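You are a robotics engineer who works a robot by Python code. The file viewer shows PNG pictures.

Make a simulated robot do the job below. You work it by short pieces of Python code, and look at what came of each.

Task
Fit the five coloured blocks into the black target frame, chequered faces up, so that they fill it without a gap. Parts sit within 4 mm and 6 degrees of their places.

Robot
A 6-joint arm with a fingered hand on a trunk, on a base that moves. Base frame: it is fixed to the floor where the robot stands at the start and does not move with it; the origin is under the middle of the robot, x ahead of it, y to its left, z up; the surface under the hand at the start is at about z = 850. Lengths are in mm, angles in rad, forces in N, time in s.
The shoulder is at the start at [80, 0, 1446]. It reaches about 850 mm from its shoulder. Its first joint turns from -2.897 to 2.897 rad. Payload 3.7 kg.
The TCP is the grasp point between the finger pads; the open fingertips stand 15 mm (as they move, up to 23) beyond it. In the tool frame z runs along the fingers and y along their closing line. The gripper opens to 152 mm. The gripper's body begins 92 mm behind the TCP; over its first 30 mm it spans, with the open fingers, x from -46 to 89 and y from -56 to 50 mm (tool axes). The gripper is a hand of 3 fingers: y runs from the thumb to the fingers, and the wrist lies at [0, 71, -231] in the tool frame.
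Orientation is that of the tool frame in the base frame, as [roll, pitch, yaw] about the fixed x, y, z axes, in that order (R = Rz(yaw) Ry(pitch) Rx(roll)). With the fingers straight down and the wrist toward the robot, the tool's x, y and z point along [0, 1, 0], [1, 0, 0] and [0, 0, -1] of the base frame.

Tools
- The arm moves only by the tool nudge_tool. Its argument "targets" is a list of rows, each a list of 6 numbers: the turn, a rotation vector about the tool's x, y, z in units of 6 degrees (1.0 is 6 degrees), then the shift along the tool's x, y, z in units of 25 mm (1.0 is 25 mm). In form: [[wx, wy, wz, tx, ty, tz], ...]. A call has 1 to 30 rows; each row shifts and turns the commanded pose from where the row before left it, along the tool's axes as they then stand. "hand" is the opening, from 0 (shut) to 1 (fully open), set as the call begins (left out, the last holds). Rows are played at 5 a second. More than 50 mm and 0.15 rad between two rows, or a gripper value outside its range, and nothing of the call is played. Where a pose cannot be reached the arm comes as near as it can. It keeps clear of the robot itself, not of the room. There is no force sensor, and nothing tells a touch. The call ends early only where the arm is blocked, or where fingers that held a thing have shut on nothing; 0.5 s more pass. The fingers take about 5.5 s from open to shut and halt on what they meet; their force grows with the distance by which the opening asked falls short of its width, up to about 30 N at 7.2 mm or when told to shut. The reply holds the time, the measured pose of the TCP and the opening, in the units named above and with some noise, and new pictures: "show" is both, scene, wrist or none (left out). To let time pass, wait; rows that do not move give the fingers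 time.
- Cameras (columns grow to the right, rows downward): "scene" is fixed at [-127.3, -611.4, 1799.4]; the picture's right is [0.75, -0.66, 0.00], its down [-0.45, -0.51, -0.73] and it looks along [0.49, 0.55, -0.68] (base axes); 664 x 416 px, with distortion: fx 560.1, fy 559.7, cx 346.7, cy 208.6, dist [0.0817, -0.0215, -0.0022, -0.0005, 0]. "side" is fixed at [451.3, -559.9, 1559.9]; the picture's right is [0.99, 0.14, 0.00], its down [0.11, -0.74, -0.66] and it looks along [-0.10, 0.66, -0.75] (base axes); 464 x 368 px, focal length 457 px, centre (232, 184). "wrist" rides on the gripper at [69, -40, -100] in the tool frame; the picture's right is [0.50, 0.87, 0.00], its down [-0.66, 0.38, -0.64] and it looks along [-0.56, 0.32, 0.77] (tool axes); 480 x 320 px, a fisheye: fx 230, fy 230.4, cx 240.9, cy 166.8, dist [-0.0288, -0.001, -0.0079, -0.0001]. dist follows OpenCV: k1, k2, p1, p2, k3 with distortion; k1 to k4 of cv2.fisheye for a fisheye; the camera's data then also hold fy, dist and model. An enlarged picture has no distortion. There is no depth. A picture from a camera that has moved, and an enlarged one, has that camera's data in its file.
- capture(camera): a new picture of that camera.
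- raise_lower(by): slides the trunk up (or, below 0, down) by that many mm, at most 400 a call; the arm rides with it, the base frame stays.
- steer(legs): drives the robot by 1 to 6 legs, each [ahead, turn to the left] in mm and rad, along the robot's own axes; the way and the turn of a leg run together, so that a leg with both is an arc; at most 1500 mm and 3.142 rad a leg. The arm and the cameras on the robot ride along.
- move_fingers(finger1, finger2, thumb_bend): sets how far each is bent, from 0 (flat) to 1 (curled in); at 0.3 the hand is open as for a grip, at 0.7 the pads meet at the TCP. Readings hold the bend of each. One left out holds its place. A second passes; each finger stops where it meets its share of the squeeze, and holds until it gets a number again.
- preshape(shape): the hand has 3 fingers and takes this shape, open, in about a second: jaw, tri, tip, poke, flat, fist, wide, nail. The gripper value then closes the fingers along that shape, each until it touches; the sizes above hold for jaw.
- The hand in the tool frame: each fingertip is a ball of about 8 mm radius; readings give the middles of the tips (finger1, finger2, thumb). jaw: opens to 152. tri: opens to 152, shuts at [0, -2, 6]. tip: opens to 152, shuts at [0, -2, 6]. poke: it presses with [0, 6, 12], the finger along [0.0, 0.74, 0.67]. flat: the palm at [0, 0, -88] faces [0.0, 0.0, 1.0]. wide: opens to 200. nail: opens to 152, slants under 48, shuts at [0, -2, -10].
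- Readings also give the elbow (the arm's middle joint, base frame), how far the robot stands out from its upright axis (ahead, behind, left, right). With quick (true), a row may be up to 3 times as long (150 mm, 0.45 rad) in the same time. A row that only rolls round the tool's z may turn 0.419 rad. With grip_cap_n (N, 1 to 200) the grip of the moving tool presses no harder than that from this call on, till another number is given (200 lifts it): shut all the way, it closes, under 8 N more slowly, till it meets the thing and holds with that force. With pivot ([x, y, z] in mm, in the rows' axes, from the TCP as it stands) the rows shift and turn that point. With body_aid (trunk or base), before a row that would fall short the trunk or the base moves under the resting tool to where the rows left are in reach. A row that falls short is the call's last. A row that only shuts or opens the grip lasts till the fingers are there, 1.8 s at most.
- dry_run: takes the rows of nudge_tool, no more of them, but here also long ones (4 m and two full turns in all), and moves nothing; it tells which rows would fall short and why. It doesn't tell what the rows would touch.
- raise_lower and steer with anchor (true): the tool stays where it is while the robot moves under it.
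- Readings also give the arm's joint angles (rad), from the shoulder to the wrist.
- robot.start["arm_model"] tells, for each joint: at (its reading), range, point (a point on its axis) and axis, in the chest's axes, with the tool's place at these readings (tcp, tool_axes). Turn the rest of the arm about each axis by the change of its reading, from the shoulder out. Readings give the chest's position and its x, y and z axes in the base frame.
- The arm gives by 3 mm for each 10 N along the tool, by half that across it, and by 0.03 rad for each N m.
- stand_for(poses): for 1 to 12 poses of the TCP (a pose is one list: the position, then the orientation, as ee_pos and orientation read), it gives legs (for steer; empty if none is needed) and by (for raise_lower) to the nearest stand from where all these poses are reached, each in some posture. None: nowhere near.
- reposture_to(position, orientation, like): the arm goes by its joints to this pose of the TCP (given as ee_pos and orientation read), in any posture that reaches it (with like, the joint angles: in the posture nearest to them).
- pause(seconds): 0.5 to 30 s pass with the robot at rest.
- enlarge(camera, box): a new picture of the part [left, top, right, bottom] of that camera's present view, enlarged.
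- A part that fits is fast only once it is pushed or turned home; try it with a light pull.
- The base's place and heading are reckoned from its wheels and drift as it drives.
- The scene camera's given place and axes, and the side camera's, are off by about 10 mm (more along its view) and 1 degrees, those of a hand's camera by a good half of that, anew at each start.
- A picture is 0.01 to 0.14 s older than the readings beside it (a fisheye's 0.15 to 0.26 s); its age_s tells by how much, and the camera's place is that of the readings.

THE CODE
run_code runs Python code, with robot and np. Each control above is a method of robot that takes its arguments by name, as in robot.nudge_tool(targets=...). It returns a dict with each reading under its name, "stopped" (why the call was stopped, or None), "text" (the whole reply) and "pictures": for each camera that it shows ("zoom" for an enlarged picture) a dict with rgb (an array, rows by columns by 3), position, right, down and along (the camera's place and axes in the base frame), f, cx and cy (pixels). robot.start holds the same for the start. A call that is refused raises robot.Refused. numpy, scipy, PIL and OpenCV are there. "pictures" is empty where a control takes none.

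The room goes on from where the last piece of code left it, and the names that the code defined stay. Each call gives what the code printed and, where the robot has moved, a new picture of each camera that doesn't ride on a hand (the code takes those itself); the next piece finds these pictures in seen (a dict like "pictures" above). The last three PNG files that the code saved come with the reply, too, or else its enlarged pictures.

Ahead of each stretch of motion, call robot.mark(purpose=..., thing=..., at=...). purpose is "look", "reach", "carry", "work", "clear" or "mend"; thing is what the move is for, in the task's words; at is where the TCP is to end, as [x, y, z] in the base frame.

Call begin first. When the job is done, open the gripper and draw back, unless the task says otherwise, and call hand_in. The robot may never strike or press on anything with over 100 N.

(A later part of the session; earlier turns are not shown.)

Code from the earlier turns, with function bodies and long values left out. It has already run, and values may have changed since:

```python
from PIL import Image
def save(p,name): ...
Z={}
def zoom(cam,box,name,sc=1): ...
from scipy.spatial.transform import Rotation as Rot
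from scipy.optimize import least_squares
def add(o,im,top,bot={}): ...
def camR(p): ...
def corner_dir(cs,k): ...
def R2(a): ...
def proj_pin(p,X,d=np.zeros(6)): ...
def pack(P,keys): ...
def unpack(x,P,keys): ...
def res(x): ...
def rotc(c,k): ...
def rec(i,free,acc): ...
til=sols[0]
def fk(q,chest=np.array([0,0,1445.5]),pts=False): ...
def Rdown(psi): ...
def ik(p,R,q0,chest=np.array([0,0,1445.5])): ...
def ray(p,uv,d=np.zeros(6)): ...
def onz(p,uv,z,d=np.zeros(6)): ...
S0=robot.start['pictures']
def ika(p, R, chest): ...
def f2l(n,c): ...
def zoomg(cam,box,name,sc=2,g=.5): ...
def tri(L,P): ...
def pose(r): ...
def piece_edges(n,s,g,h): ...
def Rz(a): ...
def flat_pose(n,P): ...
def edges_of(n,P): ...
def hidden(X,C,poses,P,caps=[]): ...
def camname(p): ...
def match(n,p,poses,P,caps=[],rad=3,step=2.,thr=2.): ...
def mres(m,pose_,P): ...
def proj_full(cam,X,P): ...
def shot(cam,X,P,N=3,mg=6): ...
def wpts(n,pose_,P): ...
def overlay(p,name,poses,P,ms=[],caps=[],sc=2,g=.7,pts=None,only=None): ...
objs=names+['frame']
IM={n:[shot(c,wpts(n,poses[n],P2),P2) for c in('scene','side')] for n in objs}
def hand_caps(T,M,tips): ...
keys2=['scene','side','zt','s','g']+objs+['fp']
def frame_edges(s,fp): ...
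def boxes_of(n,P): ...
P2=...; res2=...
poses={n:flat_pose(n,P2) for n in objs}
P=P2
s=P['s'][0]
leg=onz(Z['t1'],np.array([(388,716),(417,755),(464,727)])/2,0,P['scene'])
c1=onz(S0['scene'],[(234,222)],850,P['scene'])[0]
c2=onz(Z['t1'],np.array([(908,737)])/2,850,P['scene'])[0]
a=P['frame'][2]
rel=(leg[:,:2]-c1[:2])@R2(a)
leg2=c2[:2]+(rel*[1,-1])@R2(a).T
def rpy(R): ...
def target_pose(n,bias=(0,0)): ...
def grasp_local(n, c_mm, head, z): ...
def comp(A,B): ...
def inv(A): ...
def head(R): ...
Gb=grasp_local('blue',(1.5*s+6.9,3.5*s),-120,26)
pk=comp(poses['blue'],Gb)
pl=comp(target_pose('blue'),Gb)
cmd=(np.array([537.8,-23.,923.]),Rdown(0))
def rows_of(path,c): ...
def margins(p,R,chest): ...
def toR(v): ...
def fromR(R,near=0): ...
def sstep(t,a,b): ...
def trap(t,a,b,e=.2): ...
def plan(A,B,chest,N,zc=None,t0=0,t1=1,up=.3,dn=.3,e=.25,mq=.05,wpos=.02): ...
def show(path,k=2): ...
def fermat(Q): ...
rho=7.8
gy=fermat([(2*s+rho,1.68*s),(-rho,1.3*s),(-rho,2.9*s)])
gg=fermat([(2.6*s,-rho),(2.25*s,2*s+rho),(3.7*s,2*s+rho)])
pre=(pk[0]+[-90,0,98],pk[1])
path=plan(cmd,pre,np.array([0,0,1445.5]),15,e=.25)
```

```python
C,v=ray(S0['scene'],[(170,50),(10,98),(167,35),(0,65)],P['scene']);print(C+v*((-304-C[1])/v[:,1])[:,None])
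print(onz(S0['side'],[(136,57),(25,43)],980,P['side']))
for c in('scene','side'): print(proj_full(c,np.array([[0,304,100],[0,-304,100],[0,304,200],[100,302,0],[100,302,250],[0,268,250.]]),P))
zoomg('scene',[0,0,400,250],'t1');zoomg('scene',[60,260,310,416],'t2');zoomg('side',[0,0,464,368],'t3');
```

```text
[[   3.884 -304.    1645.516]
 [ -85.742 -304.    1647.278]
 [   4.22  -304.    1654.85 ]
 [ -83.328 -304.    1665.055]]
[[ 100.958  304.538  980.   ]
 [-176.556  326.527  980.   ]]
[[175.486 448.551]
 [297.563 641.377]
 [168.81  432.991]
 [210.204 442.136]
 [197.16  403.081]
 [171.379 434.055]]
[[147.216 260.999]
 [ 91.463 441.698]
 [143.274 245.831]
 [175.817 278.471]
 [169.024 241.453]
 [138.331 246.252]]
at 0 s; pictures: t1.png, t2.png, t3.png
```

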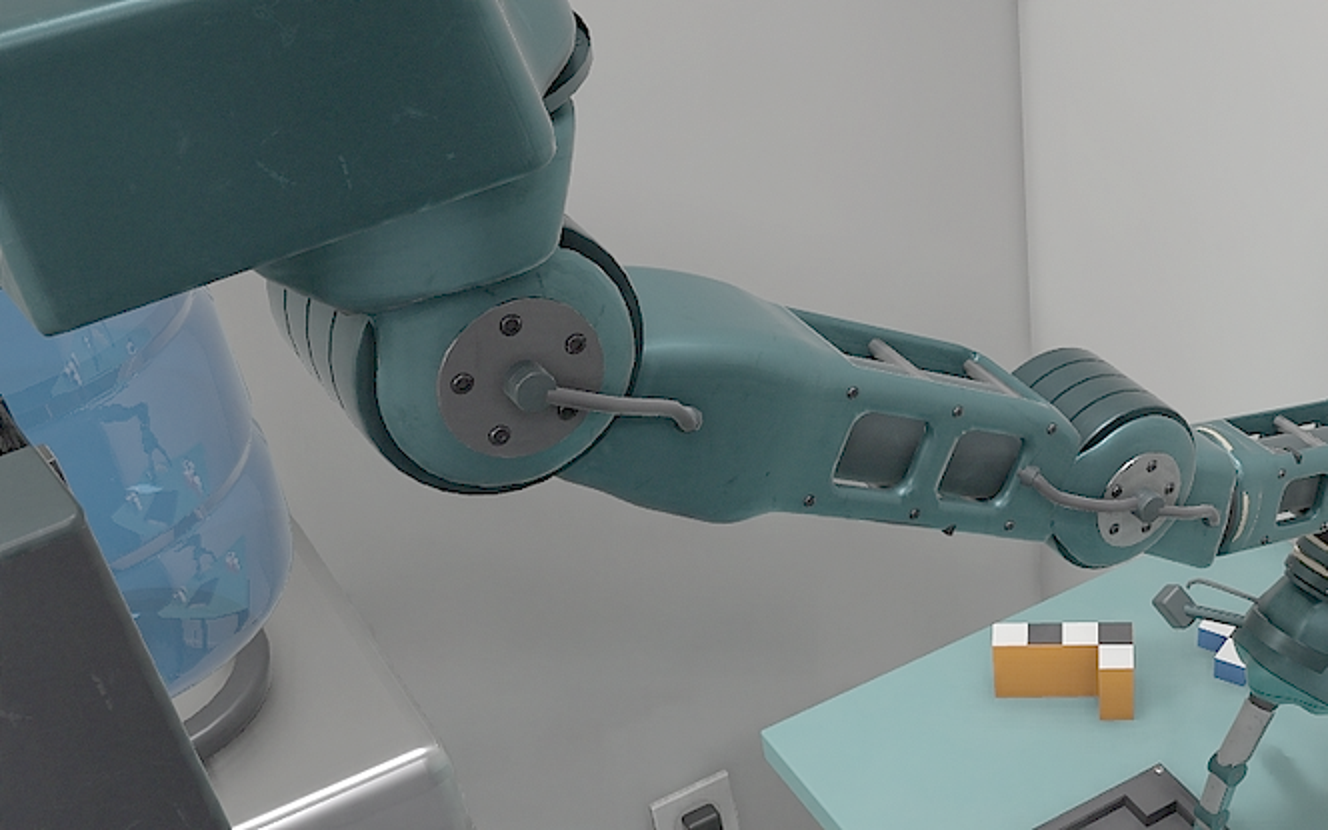

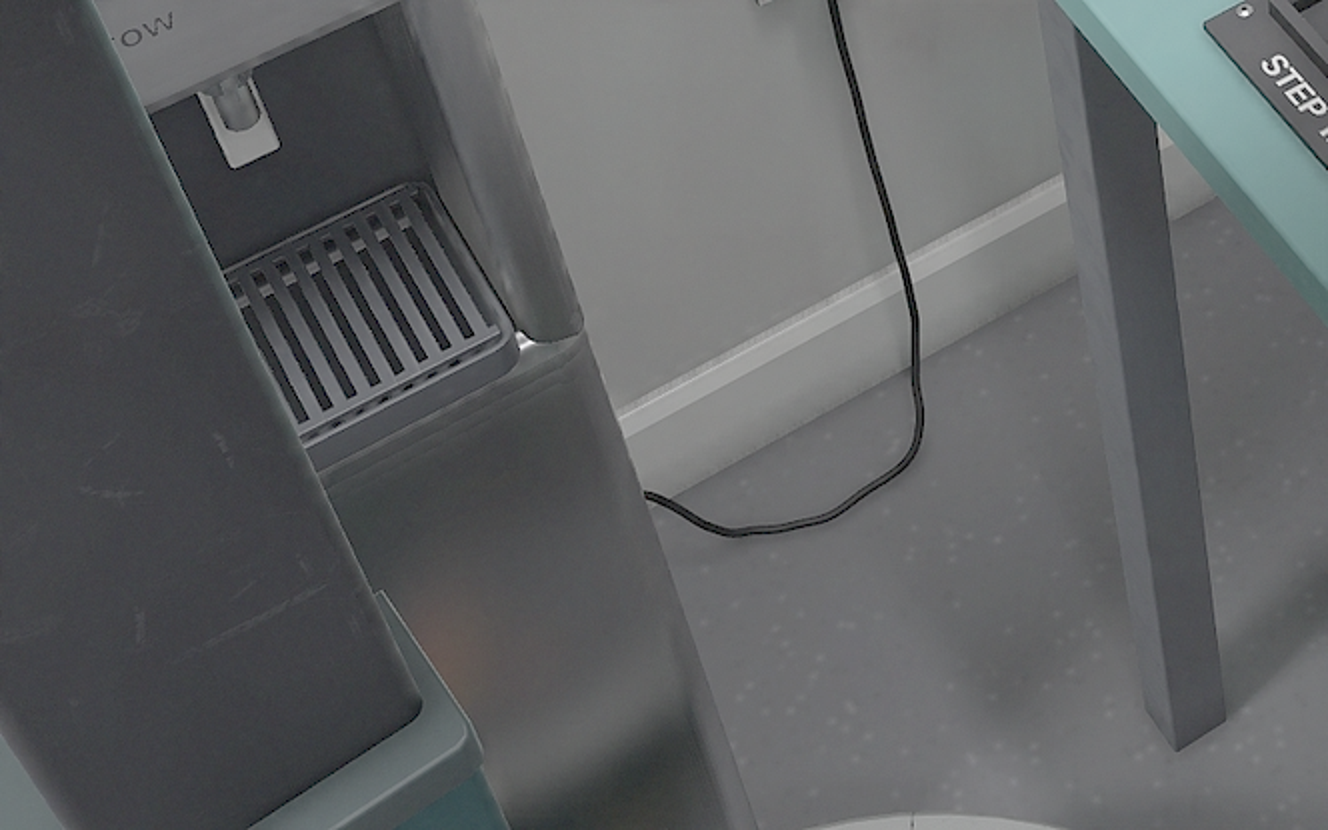

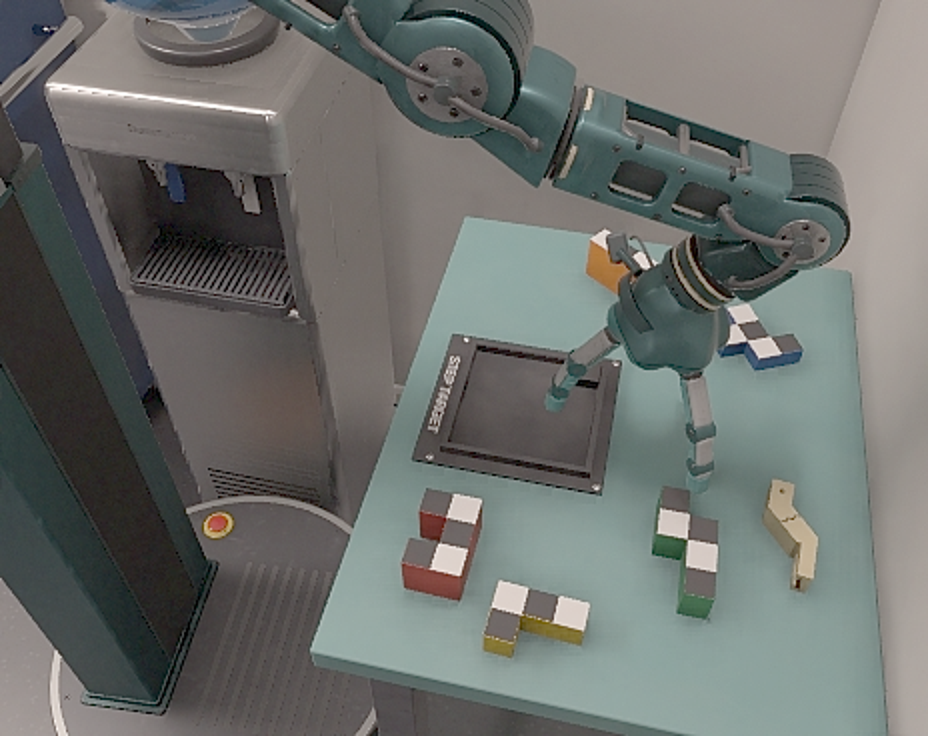

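```python
L_,th=95,-0.12
Bm=(np.array([L_/th*np.sin(th),L_/th*(1-np.cos(th)),0]),Rz(th))
pre=comp(inv(Bm),(pk[0]+[0,0,98],pk[1]));print(pre[0],head(pre[1]))
print([ika(pre[0]+[0,0,u],pre[1],np.array([0,0,1445.5]))[1] for u in(0,-12,-24)])
path=plan(cmd,pre,np.array([0,0,1445.5]),17,e=.25);show(path)
dr=robot.dry_run(targets=rows_of(path,cmd))['text'];print(dr)
LOG=[]
def go(path,hand=None,**kw):
    global cmd,last
    a=dict(targets=rows_of(path,cmd),**kw)
    if hand is not None: a['hand']=float(hand)
    last=robot.nudge_tool(**a);cmd=path[-1];rep();return last
def rep():
    T,M=pose(last);LOG.append((cmd,last))
    print('stopped',last['stopped'],'t',last['time_s'],'pos',T,'err',T-cmd[0],'rot err',Rot.from_matrix(M@cmd[1].T).as_rotvec(),'grip',last['grip_width'],'bend',last['bend'])
    print('  tips',last['fingertips'],'r',np.linalg.norm(np.array(last['fingertips'])[:,:2],axis=1),'q',last['joint angles'],'chest',last['chest position'])
if dr.startswith('every row'):
    robot.mark(purpose='reach',thing='blue block',at=[float(x) for x in pk[0]])
    go(path,hand=0.38);print(last['text'])
```

```text
[530.76  209.218 974.437] 88.75026439101288
[np.float64(0.05701244565520169), np.float64(0.10235072865823591), np.float64(0.13066624640452118)]
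plan: q5 margin -0.001 reach 3 tilt 8.9 dev 44 step 20mm 0.124rad
[540. -21. 923.] [ 1.  0. -1.]
[560.  -6. 927.] [ 7.  1. -5.]
[579.  26. 935.] [20.  2. -9.]
[578.  63. 943.] [34.  3. -7.]
[571. 101. 951.] [48.  3. -5.]
[558. 139. 959.] [62.  2. -2.]
[544. 176. 967.] [76.  0. -0.]
[534. 201. 973.] [85. -0.  0.]
[531. 209. 974.] [89. -0.  0.]
every row is in reach
fingertips at the last pose, as now bent (base frame): [[459.0, 254.0, 968.0], [605.0, 251.0, 968.0], [529.0, 126.0, 968.0]]
stopped None t 3.9 pos [530.5 209.9 972.2] err [-0.26   0.682 -2.237] rot err [-0.001  0.004  0.002] grip 56.8 bend [0.55, 0.55, 0.55]
  tips [[31.8, 18.4, 6.4], [-32.0, 18.5, 6.2], [-0.2, -37.3, 5.8]] r [36.74  36.963 37.301] q [-0.557, 0.803, 0.0, 0.792, -0.618, -1.95, -1.126] chest [-0.3, 1.2, 1444.9]
time_s: 3.9
ee_pos: [530.5, 209.9, 972.2]
orientation: [-3.141, -0.004, 3.122]
grip_width: 56.8
shape: jaw
bend: [0.55, 0.55, 0.55]
fingertips: [[31.8, 18.4, 6.4], [-32.0, 18.5, 6.2], [-0.2, -37.3, 5.8]]
joint angles: [-0.557, 0.803, 0.0, 0.792, -0.618, -1.95, -1.126]
elbow: [310.9, 143.3, 1232.8]
joints allow a turn about the tool's z of: [0.524, -1.92]
trunk travel left (down, up): [-806.0, 34.0]
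robot x, y, heading: [0.2, -1.2, 0.001]
stands out: [601.0, 268.0, 341.0, 304.0]
chest position: [-0.3, 1.2, 1444.9]
chest axes: [[1.0, 0.0, -0.0001], [0.0, 1.0, -0.0001], [0.0001, 0.0001, 1.0]]
at 4 s; pictures: scene, side
```

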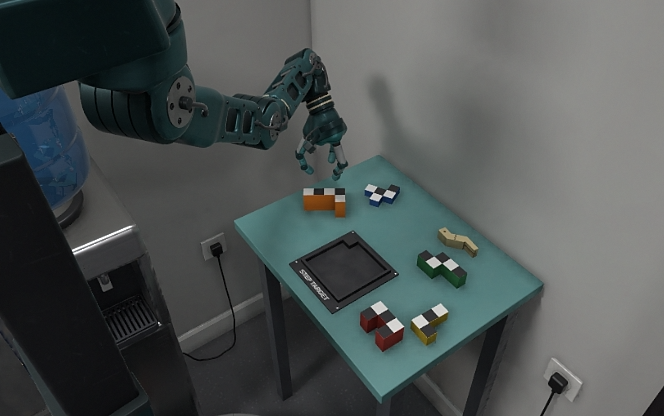

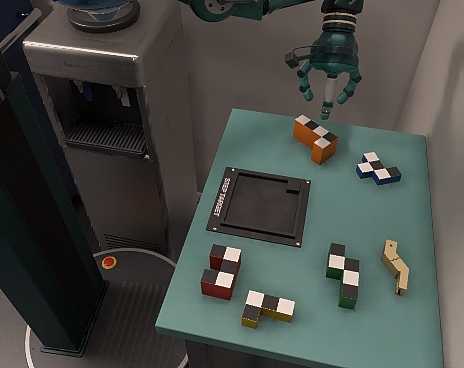

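```python
T,M=pose(last)
for n in('blue','orange','green'): IM[n]=[shot(c,wpts(n,poses[n],P),P) for c in('scene','side')]
t,R=poses['frame']
IM['frame']=[shot(c,t+R@np.array([x,y,5]),P) for c in('scene','side') for x in(25,105) for y in(25,105)]
Pp=dict(P2)
for it in range(2):
    poses={n:flat_pose(n,P2) for n in objs}
    MS=[m for n in objs for p in IM[n] for m in [match(n,p,poses,P2,[],rad=2,step=3)] if m]
    sol=least_squares(res2,pack(P2,keys2),loss='cauchy',x_scale='jac',max_nfev=20);P2=unpack(sol.x,P2,keys2)
for k in keys2: print(k,P2[k])
P=P2;s=P['s'][0];poses={n:flat_pose(n,P2) for n in objs}
def handshots(sc=2):
    T,M=pose(last);tp=[(T+M@np.array(x),8.3) for x in last['fingertips']]
    X=np.array([x for x,_ in tp]);X=np.r_[X,X+[0,0,70],X-[0,0,10]]
    for c in('scene','side'):
        Z['h_'+c]=shot(c,X,P);overlay(Z['h_'+c],'h_'+c+'.png',{},P,pts=tp,sc=sc)
handshots()
```

```text
scene [ 2.109 -8.175 -5.147 -0.001 -0.001 -0.008]
side [-5.891  3.163 -6.615  0.004  0.002  0.006]
zt [850.437]
s [25.9]
g [0.588]
red [ 339.025 -195.593   -0.111   43.86 ]
yellow [ 413.461 -242.075   -0.14    27.998]
green [ 545.273 -184.884   -0.086   36.018]
orange [456.671 207.983  -0.697  51.965]
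blue [631.606  90.447   0.382  20.03 ]
frame [356.506 -43.562  -0.085]
fp [0.374 7.414 4.859 9.919 0.394 1.552 1.819]
at 4 s; pictures: h_scene.png, h_side.png
```

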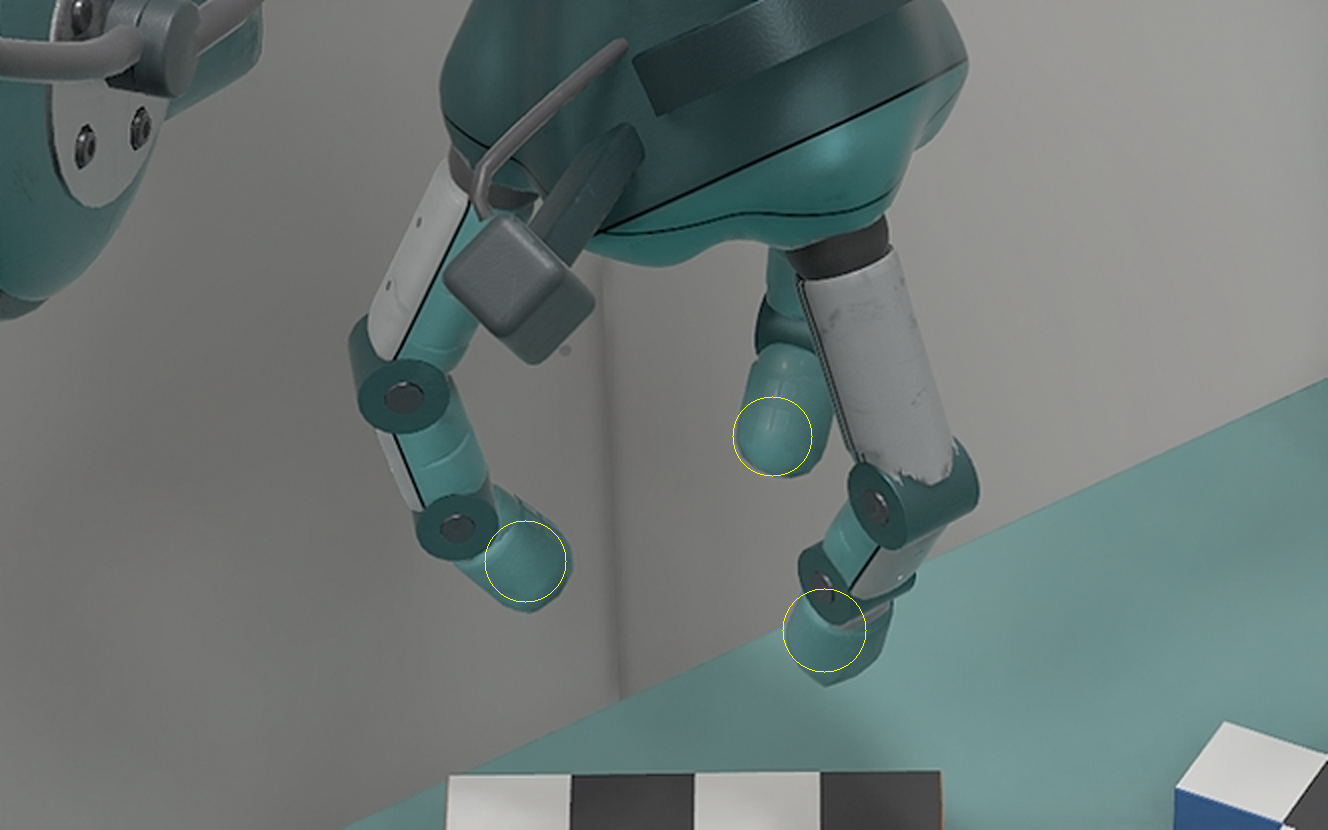

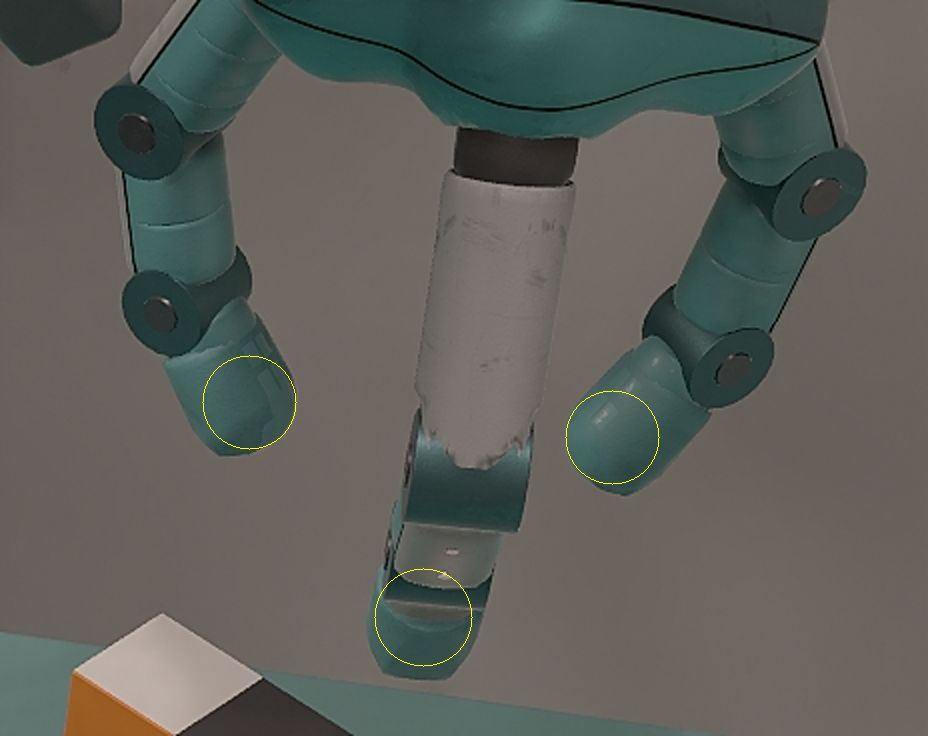

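```python
for nm,L in dict(f1p=[('h_scene',(404,397)),('h_side',(135,132))],f1d=[('h_scene',(456,528)),('h_side',(158,315))],tp=[('h_scene',(874,506)),('h_side',(408,466))],td=[('h_scene',(822,587)),('h_side',(388,548))],
   tn=[('h_scene',(826,686)),('h_side',(385,673))],f1n=[('h_scene',(530,612)),('h_side',(219,455))]).items():
    X,e=tri(L,P);x=(X-T)@M;u=np.array([.866,.5]) if nm[0]=='f' else np.array([0,-1.]);print(nm,x,'r',x[:2]@u,'lat',u[0]*x[1]-u[1]*x[0],e)
b0=np.array(last['robot x, y, heading'])
last=robot.steer(legs=[[L_,th]]);print(last['text'])
b1=np.array(last['robot x, y, heading'])
cmd=comp(comp((np.r_[b1[:2],0],Rz(b1[2])),inv((np.r_[b0[:2],0],Rz(b0[2])))),cmd);rep()
print({k:v for k,v in last['pictures']['scene'].items() if k!='rgb'})
handshots()
```

```text
f1p [ 58.184  19.188 -47.183] r 59.98120733150063 lat -12.475429012634255 0.09368644815671526
f1d [ 50.026  15.806 -12.641] r 51.225649511538904 lat -11.32485559614112 0.24174633684405938
tp [  9.459 -64.798 -46.852] r 64.79755084065478 lat 9.459041000205154 0.27556137022008126
td [  8.819 -47.978 -16.606] r 47.97754315712291 lat 8.819440488807885 0.003592209331569864
tn [  5.13  -44.399  12.751] r 44.398806924408674 lat 5.129588985394941 0.03749980582189027
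f1n [36.034 11.682 13.21 ] r 37.046141544527885 lat -7.9006190353826735 0.1112891041644566
time_s: 5.6
ee_pos: [648.2, 141.9, 973.1]
orientation: [-3.14, -0.004, 3.002]
grip_width: 56.8
shape: jaw
bend: [0.55, 0.55, 0.55]
fingertips: [[31.8, 18.4, 6.4], [-32.0, 18.5, 6.2], [-0.2, -37.3, 5.8]]
joint angles: [-0.555, 0.805, 0.0, 0.787, -0.616, -1.948, -1.126]
elbow: [421.4, 98.8, 1235.8]
trunk travel left (down, up): [-806.0, 34.0]
robot x, y, heading: [96.1, -5.7, -0.12]
stands out: [602.0, 268.0, 340.0, 304.0]
chest position: [96.0, -4.7, 1444.6]
chest axes: [[0.9931, -0.1176, -0.0004], [0.1176, 0.9931, 0.0002], [0.0004, -0.0002, 1.0]]
stopped None t 5.6 pos [648.2 141.9 973.1] err [ 0.021  2.762 -1.337] rot err [-0.001  0.004  0.003] grip 56.8 bend [0.55, 0.55, 0.55]
  tips [[31.8, 18.4, 6.4], [-32.0, 18.5, 6.2], [-0.2, -37.3, 5.8]] r [36.74  36.963 37.301] q [-0.555, 0.805, 0.0, 0.787, -0.616, -1.948, -1.126] chest [96.0, -4.7, 1444.6]
{'position': array([-127.3, -611.4, 1799.4]), 'right': array([ 0.749, -0.663,  0.   ]), 'down': array([-0.45 , -0.509, -0.734]), 'along': array([ 0.486,  0.549, -0.679]), 'f': 560.1, 'cx': 346.7, 'cy': 208.6, 'fy': 559.7, 'dist': array([ 0.082, -0.021, -0.002, -0.001,  0.   ]), 'model': 'radial', 'age_s': 0.035}
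at 6 s; pictures: scene, side, h_scene.png, h_side.png
```

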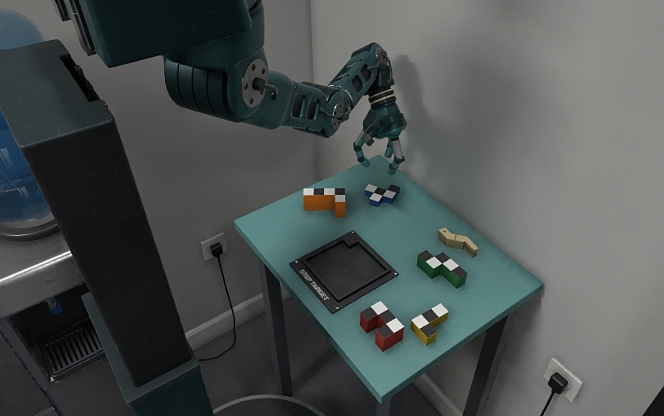

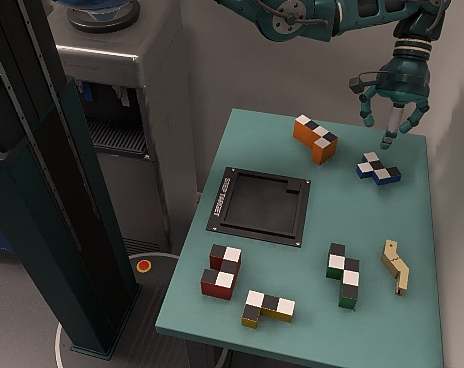

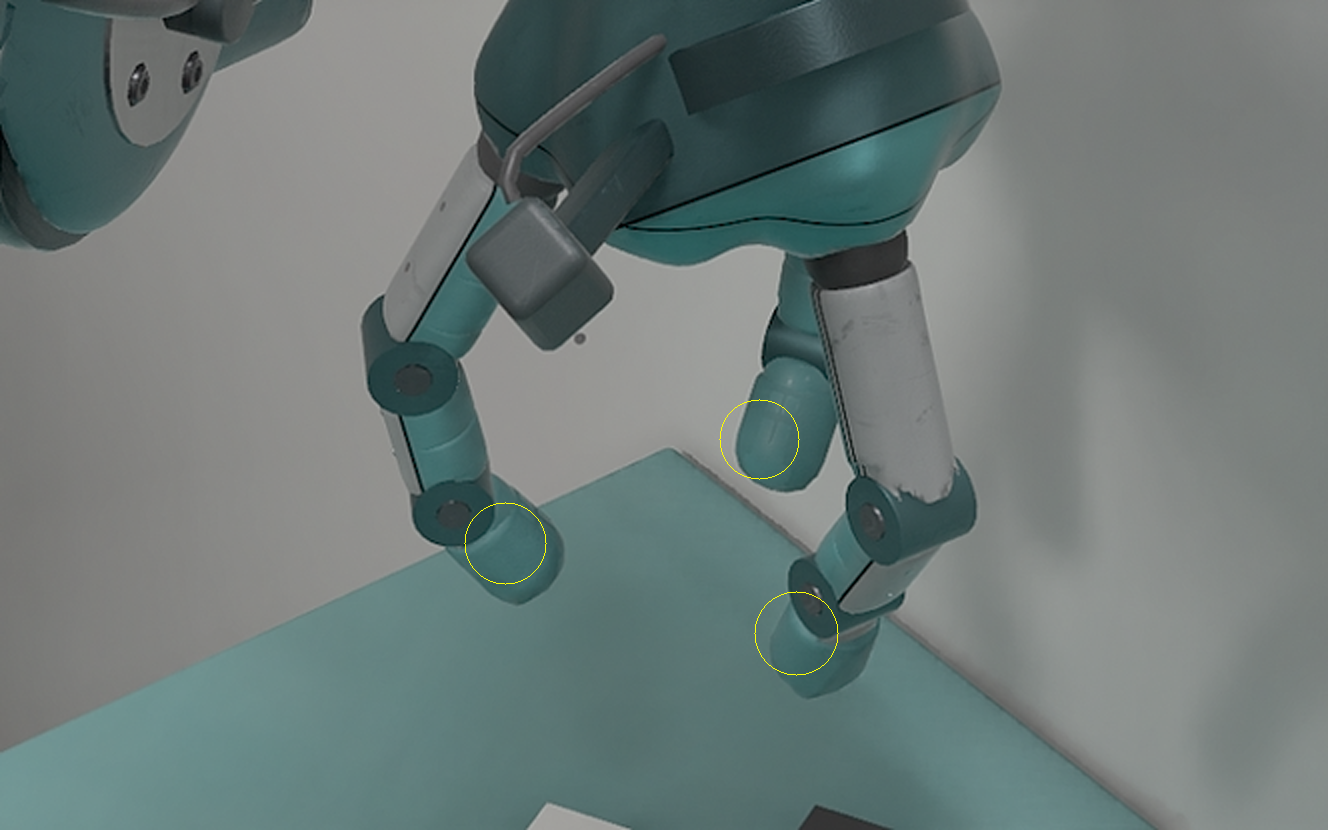

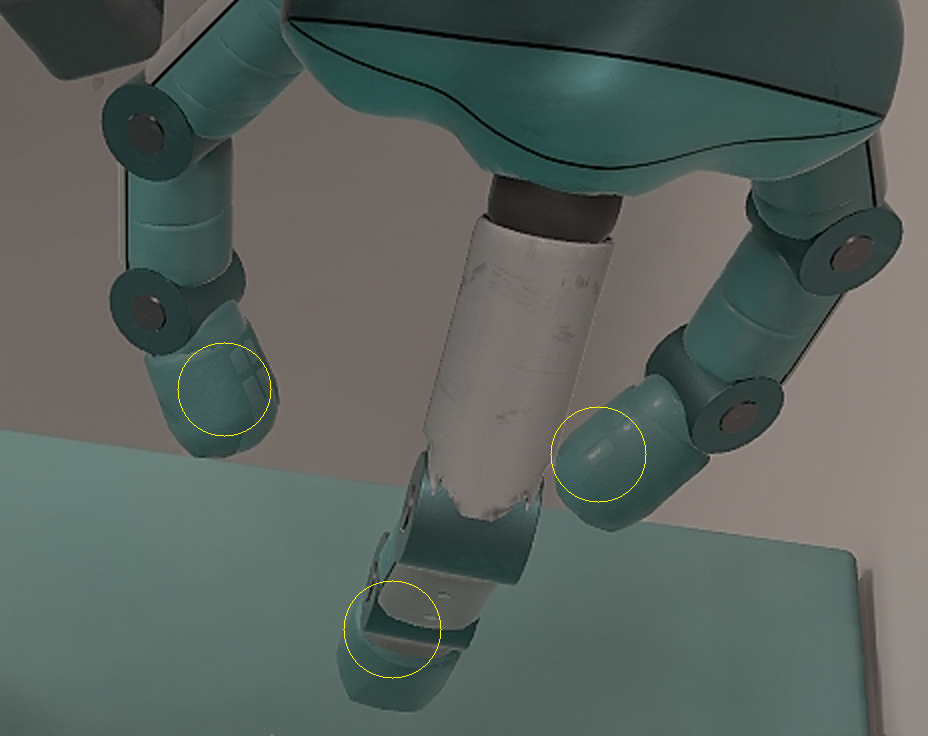

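```python
UD={'f1':np.array([.866,.5,0]),'f2':np.array([-.866,.5,0]),'th':np.array([0,-1.,0])}
def cap_pt(f,r,z,w,Cl):
    u=UD[f];v=np.array([-u[1],u[0],0]);c=u*r+[0,0,z];return c+v*w*np.sign((Cl-c)@v)
def camC(p): return np.array(p['position'])+camR(p)@P[camname(p)][:3]
T,M=pose(last)
co=[('h_scene','f1',0,(413,380)),('h_scene','f1',1,(453,514)),('h_scene','th',0,(872,520)),('h_scene','th',1,(812,600)),
('h_side','f1',0,(144,133)),('h_side','f1',1,(148,313)),('h_side','f2',0,(853,254)),('h_side','f2',1,(739,416))]
def f(x):
    Mm=Rot.from_rotvec(x[3:6]).as_matrix()@M;Tt=T+x[:3];r=[]
    for im,fn,j,uv in co:
        p=Z[im];X=Tt+Mm@cap_pt(fn,*x[6+3*j:9+3*j],(camC(p)-Tt)@Mm)
        r+=list((proj_pin(p,X,P[camname(p)])[0]-np.array(uv)/2)/.4)
    return np.r_[r,x[3:6]/.01,(x[10]+12.8)/.01]
so=least_squares(f,[0,0,0,0,0,0,61,-47,10,52,-12.8,9.5]);print(so.x,np.abs(so.fun).max())
print(np.sqrt(np.diag(np.linalg.inv(so.jac.T@so.jac))))
Hw=(T+so.x[:3],Rot.from_rotvec(so.x[3:6]).as_matrix()@M)
print(Hw[0]-cmd[0],Rot.from_matrix(Hw[1]@cmd[1].T).as_rotvec())
tp=[(Hw[0]+Hw[1]@(UD[k]*37+[0,0,6]),8.3) for k in UD]
for c in('scene','side'): overlay(Z['h_'+c],'h_'+c+'.png',{},P,pts=tp)
w=robot.enlarge(camera='wrist',box=[120,60,360,240])['pictures']['zoom']
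Image.fromarray(np.asarray(w['rgb']).astype(np.uint8)).resize((960,640),Image.BICUBIC).save('a.png')
```

```text
[  1.54   -0.591  -1.111  -0.002   0.041   0.053  61.899 -42.552  10.317  50.336 -12.8    12.837] 14.142467484513759
[0.15  0.424 0.319 0.003 0.003 0.004 0.09  0.17  0.189 0.086 0.01  0.169]
[ 1.56   2.171 -2.447] [-0.003  0.045  0.057]
at 6 s; pictures: h_scene.png, h_side.png, a.png
```

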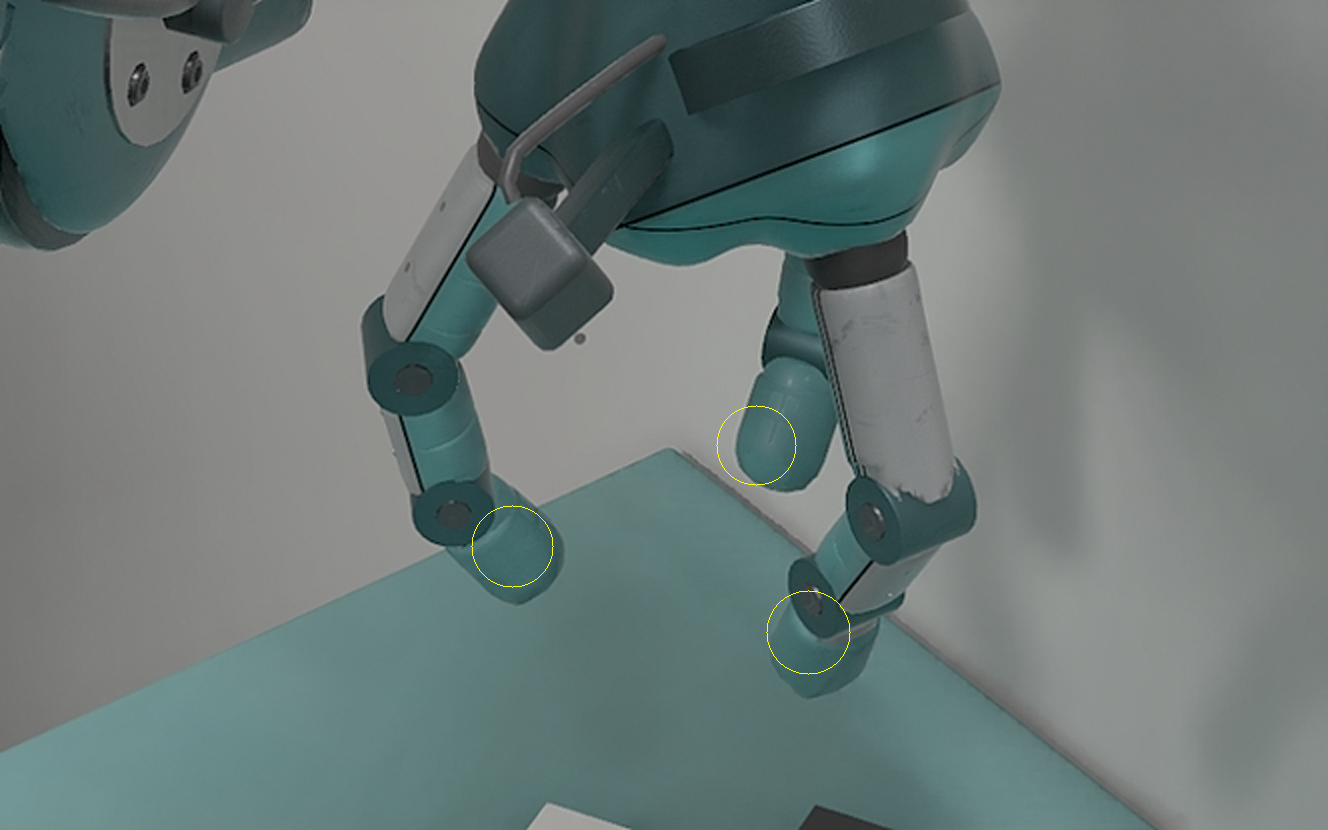

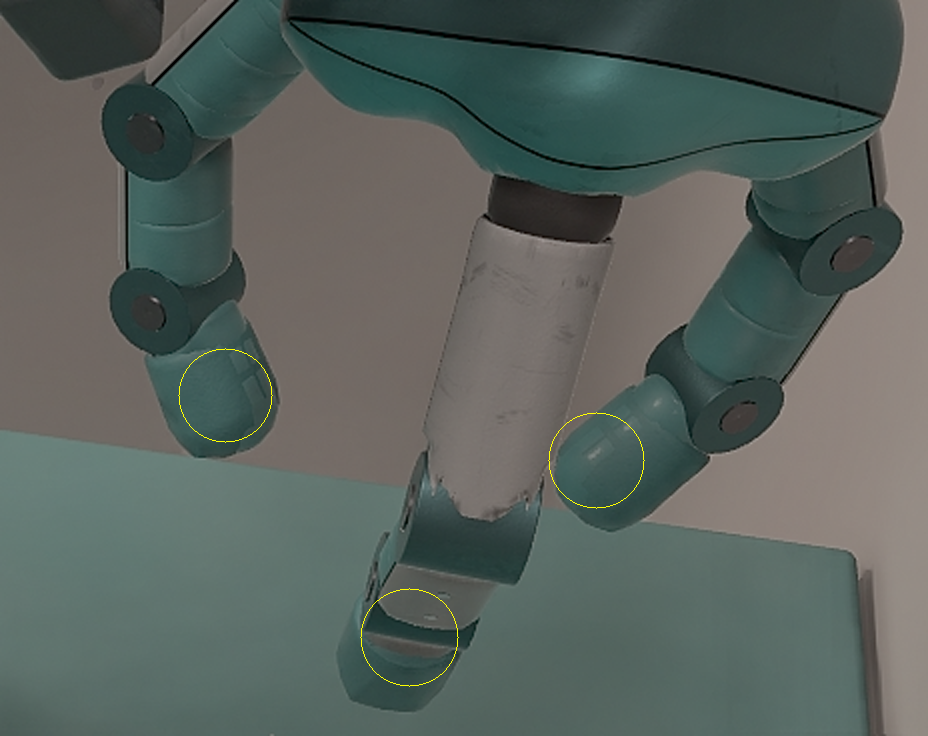

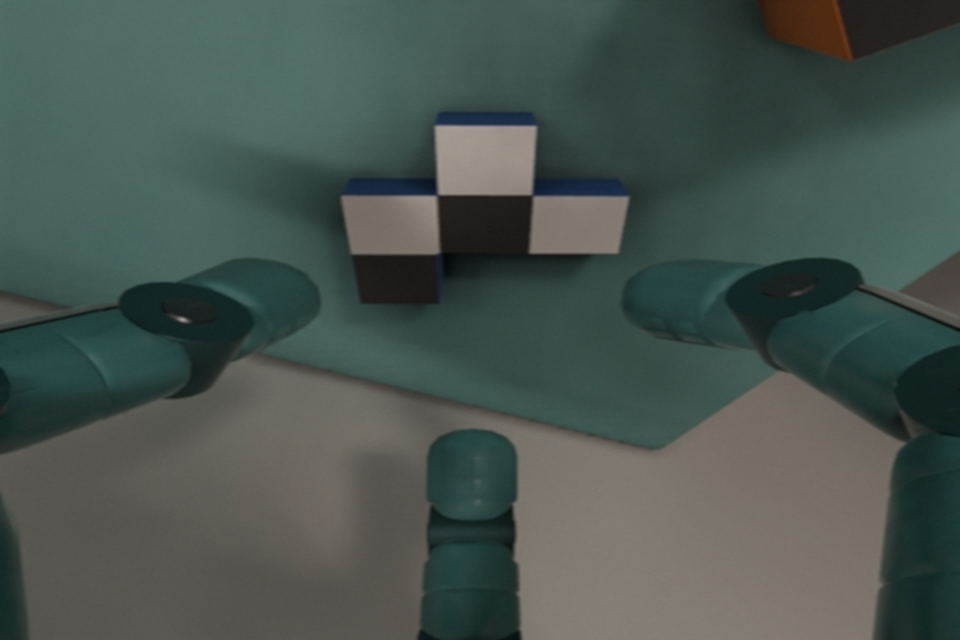

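```python
co2=co+[('h_side','th',0,(409,503)),('h_side','th',1,(373,581))]
def f(x):
    Mm=Rot.from_rotvec(x[3:6]).as_matrix()@M;Tt=T+x[:3];r=[]
    for im,fn,j,uv in co2:
        p=Z[im];a=x[6+3*j:9+3*j].copy()
        if fn=='th': a[:2]=x[12+2*j:14+2*j]
        X=Tt+Mm@cap_pt(fn,*a,(camC(p)-Tt)@Mm)
        r+=list((proj_pin(p,X,P[camname(p)])[0]-np.array(uv)/2)/.4)
    return np.r_[r,x[3:6]/[.003,.003,.01],(x[10]+12.8)/.01]
so=least_squares(f,[0,0,0,0,0,0,61,-47,10,52,-12.8,9.5,64,-47,48,-16]);print(so.x,np.abs(so.fun).max())
print(np.sqrt(np.diag(np.linalg.inv(so.jac.T@so.jac))))
Hw=(T+so.x[:3],Rot.from_rotvec(so.x[3:6]).as_matrix()@M)
print(Hw[0]-cmd[0],Rot.from_matrix(Hw[1]@cmd[1].T).as_rotvec())
tp=[(Hw[0]+Hw[1]@(UD[k]*37+[0,0,6]),8.3) for k in UD]
for c in('scene','side'): overlay(Z['h_'+c],'h_'+c+'.png',{},P,pts=tp)
print({k:v for k,v in w.items() if k!='rgb'})
```

```text
[  0.385  -5.623  -1.73    0.      0.001   0.     61.345 -46.996   9.343  52.467 -12.8     8.259  62.16  -47.823  44.712 -16.267] 1.2016062537931305
[0.178 0.59  0.284 0.003 0.002 0.003 0.18  0.206 0.348 0.184 0.01  0.308 0.678 0.47  0.744 0.453]
[ 0.406 -2.861 -3.067] [-0.001  0.005  0.004]
{'position': array([ 573.4,  110.8, 1075.1]), 'right': array([-0.376,  0.926,  0.001]), 'down': array([0.711, 0.288, 0.641]), 'along': array([ 0.593,  0.242, -0.768]), 'f': 374.1, 'cx': 242.0, 'cy': 277.4, 'age_s': 0.217}
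at 6 s; pictures: h_scene.png, h_side.png
```

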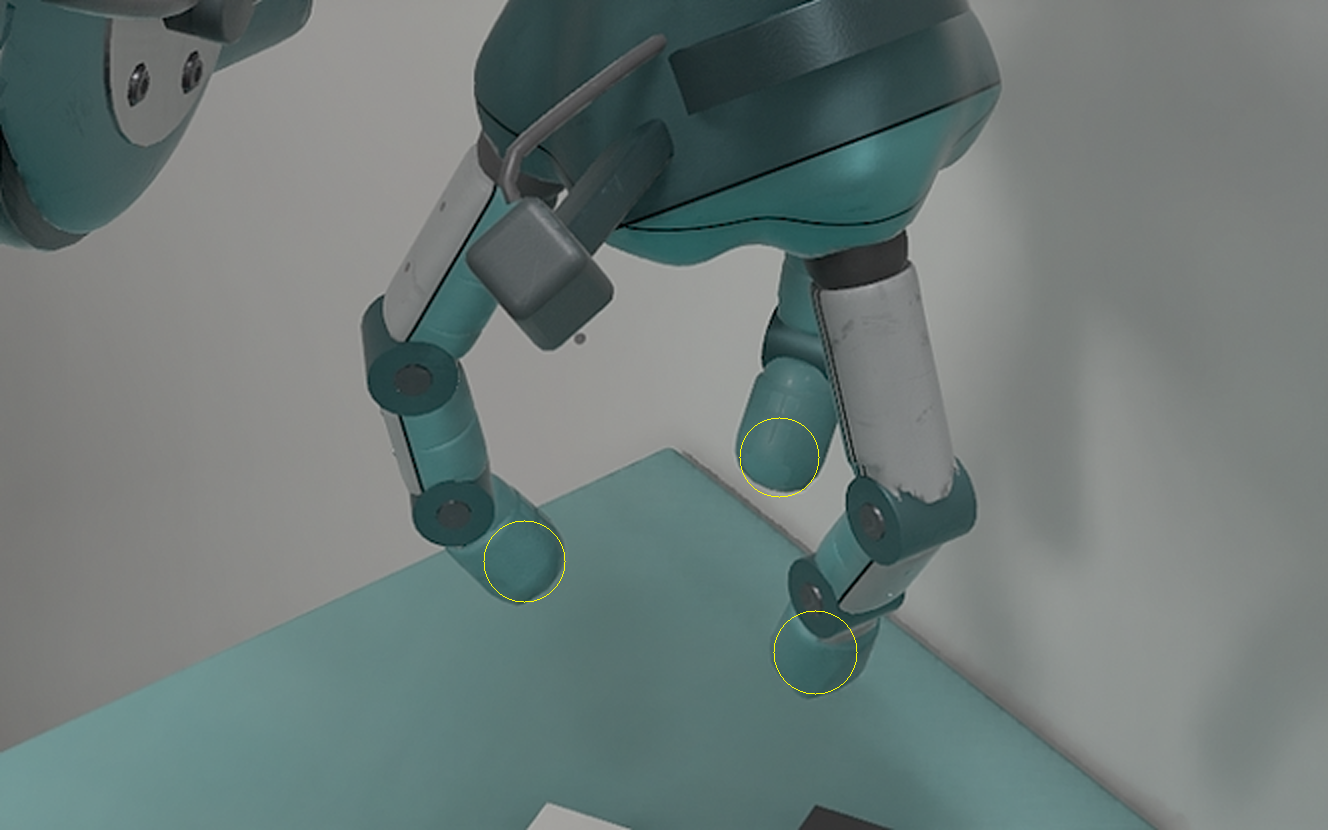

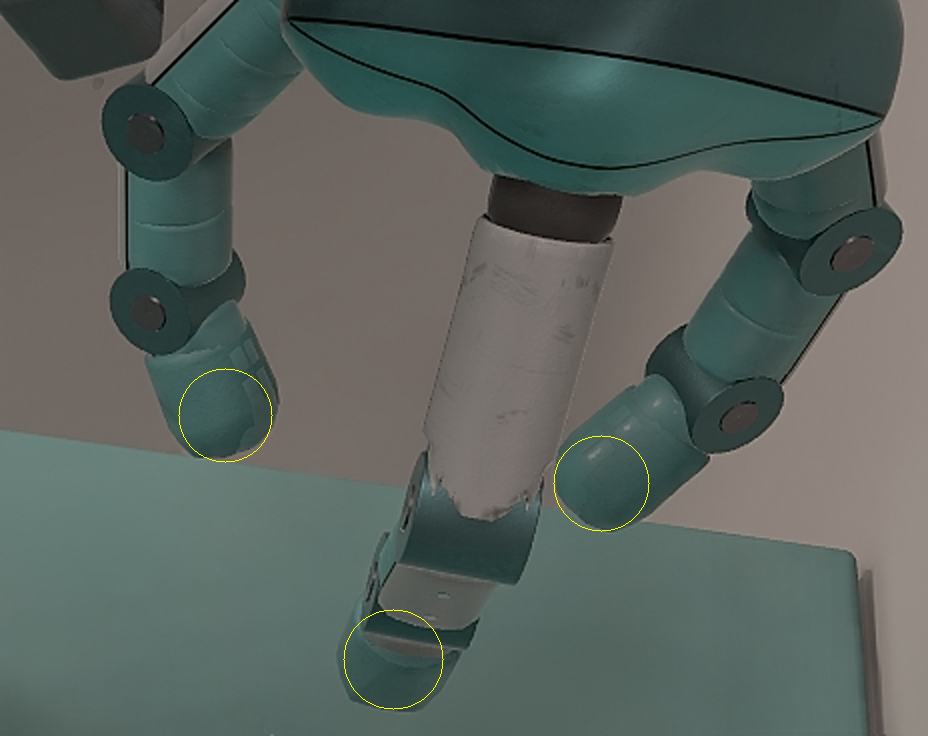

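```python
OFF=np.array([0.4,-2.7,-2.2]);ROFF=Rot.from_rotvec([0,0.003,0.003]).as_matrix()
def w2c(X): return X[0]-OFF,ROFF.T@X[1]
def c2w(X): return X[0]+OFF,ROFF@X[1]
def line(A,B,N,e=.35):
    u=trap(np.linspace(0,1,N+1),0,1,e)[1:];rv=Rot.from_matrix(B[1]@A[1].T).as_rotvec()
    return [(A[0]+(B[0]-A[0])*x,Rot.from_rotvec(rv*x).as_matrix()@A[1]) for x in u]
CH=np.array([95.4,-15,1445.5])
Gb=grasp_local('blue',(1.5*s+6.9,3.5*s),-120,19)
pk=w2c(comp(poses['blue'],Gb));print(pk[0],head(pk[1]),cmd[0],head(cmd[1]))
print([(d,ika(pk[0],pk[1],CH+[0,0,d])[1]) for d in(-70,-80,-90)])
robot.mark(purpose='reach',thing='blue block',at=[float(x) for x in pk[0]])
last=robot.raise_lower(by=-80);cmd=(cmd[0]+[0,0,-80],cmd[1]);CH[2]-=80;rep()
print(last['trunk travel left (down, up)'])
path=line(cmd,pk,4);print(robot.dry_run(targets=rows_of(path,cmd))['text'])
def handshots(sc=2,H=None):
    T,M=H or c2w(cmd);tp=[(T+M@np.array(x),8.3) for x in last['fingertips']]
    X=np.array([x for x,_ in tp]);X=np.r_[X,X+[0,0,70],X-[0,0,30]]
    for c in('scene','side'):
        Z['h_'+c]=shot(c,X,P);overlay(Z['h_'+c],'h_'+c+'.png',{},P,pts=tp,sc=sc)
handshots()
```

```text
[646.36  141.11  871.637] 81.7279107504084 [648.179 139.138 974.437] 81.81747506992991
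[(-70, np.float64(0.09932373051152239)), (-80, np.float64(0.14016325193487078)), (-90, np.float64(0.09819601863498173))]
stopped None t 7.2 pos [646.8 142.8 894.1] err [-1.379  3.662 -0.337] rot err [-0.001  0.003  0.003] grip 56.8 bend [0.55, 0.55, 0.55]
  tips [[31.8, 18.4, 6.4], [-32.0, 18.5, 6.2], [-0.2, -37.3, 5.8]] r [36.74  36.963 37.301] q [-0.557, 0.806, 0.0, 0.785, -0.618, -1.948, -1.124] chest [95.1, -4.0, 1364.8]
[-726.0, 114.0]
every row is in reach
fingertips at the last pose, as now bent (base frame): [[616.0, 166.0, 866.0], [679.0, 157.0, 866.0], [640.0, 107.0, 866.0]]
at 7 s; pictures: scene, side, h_scene.png, h_side.png
```

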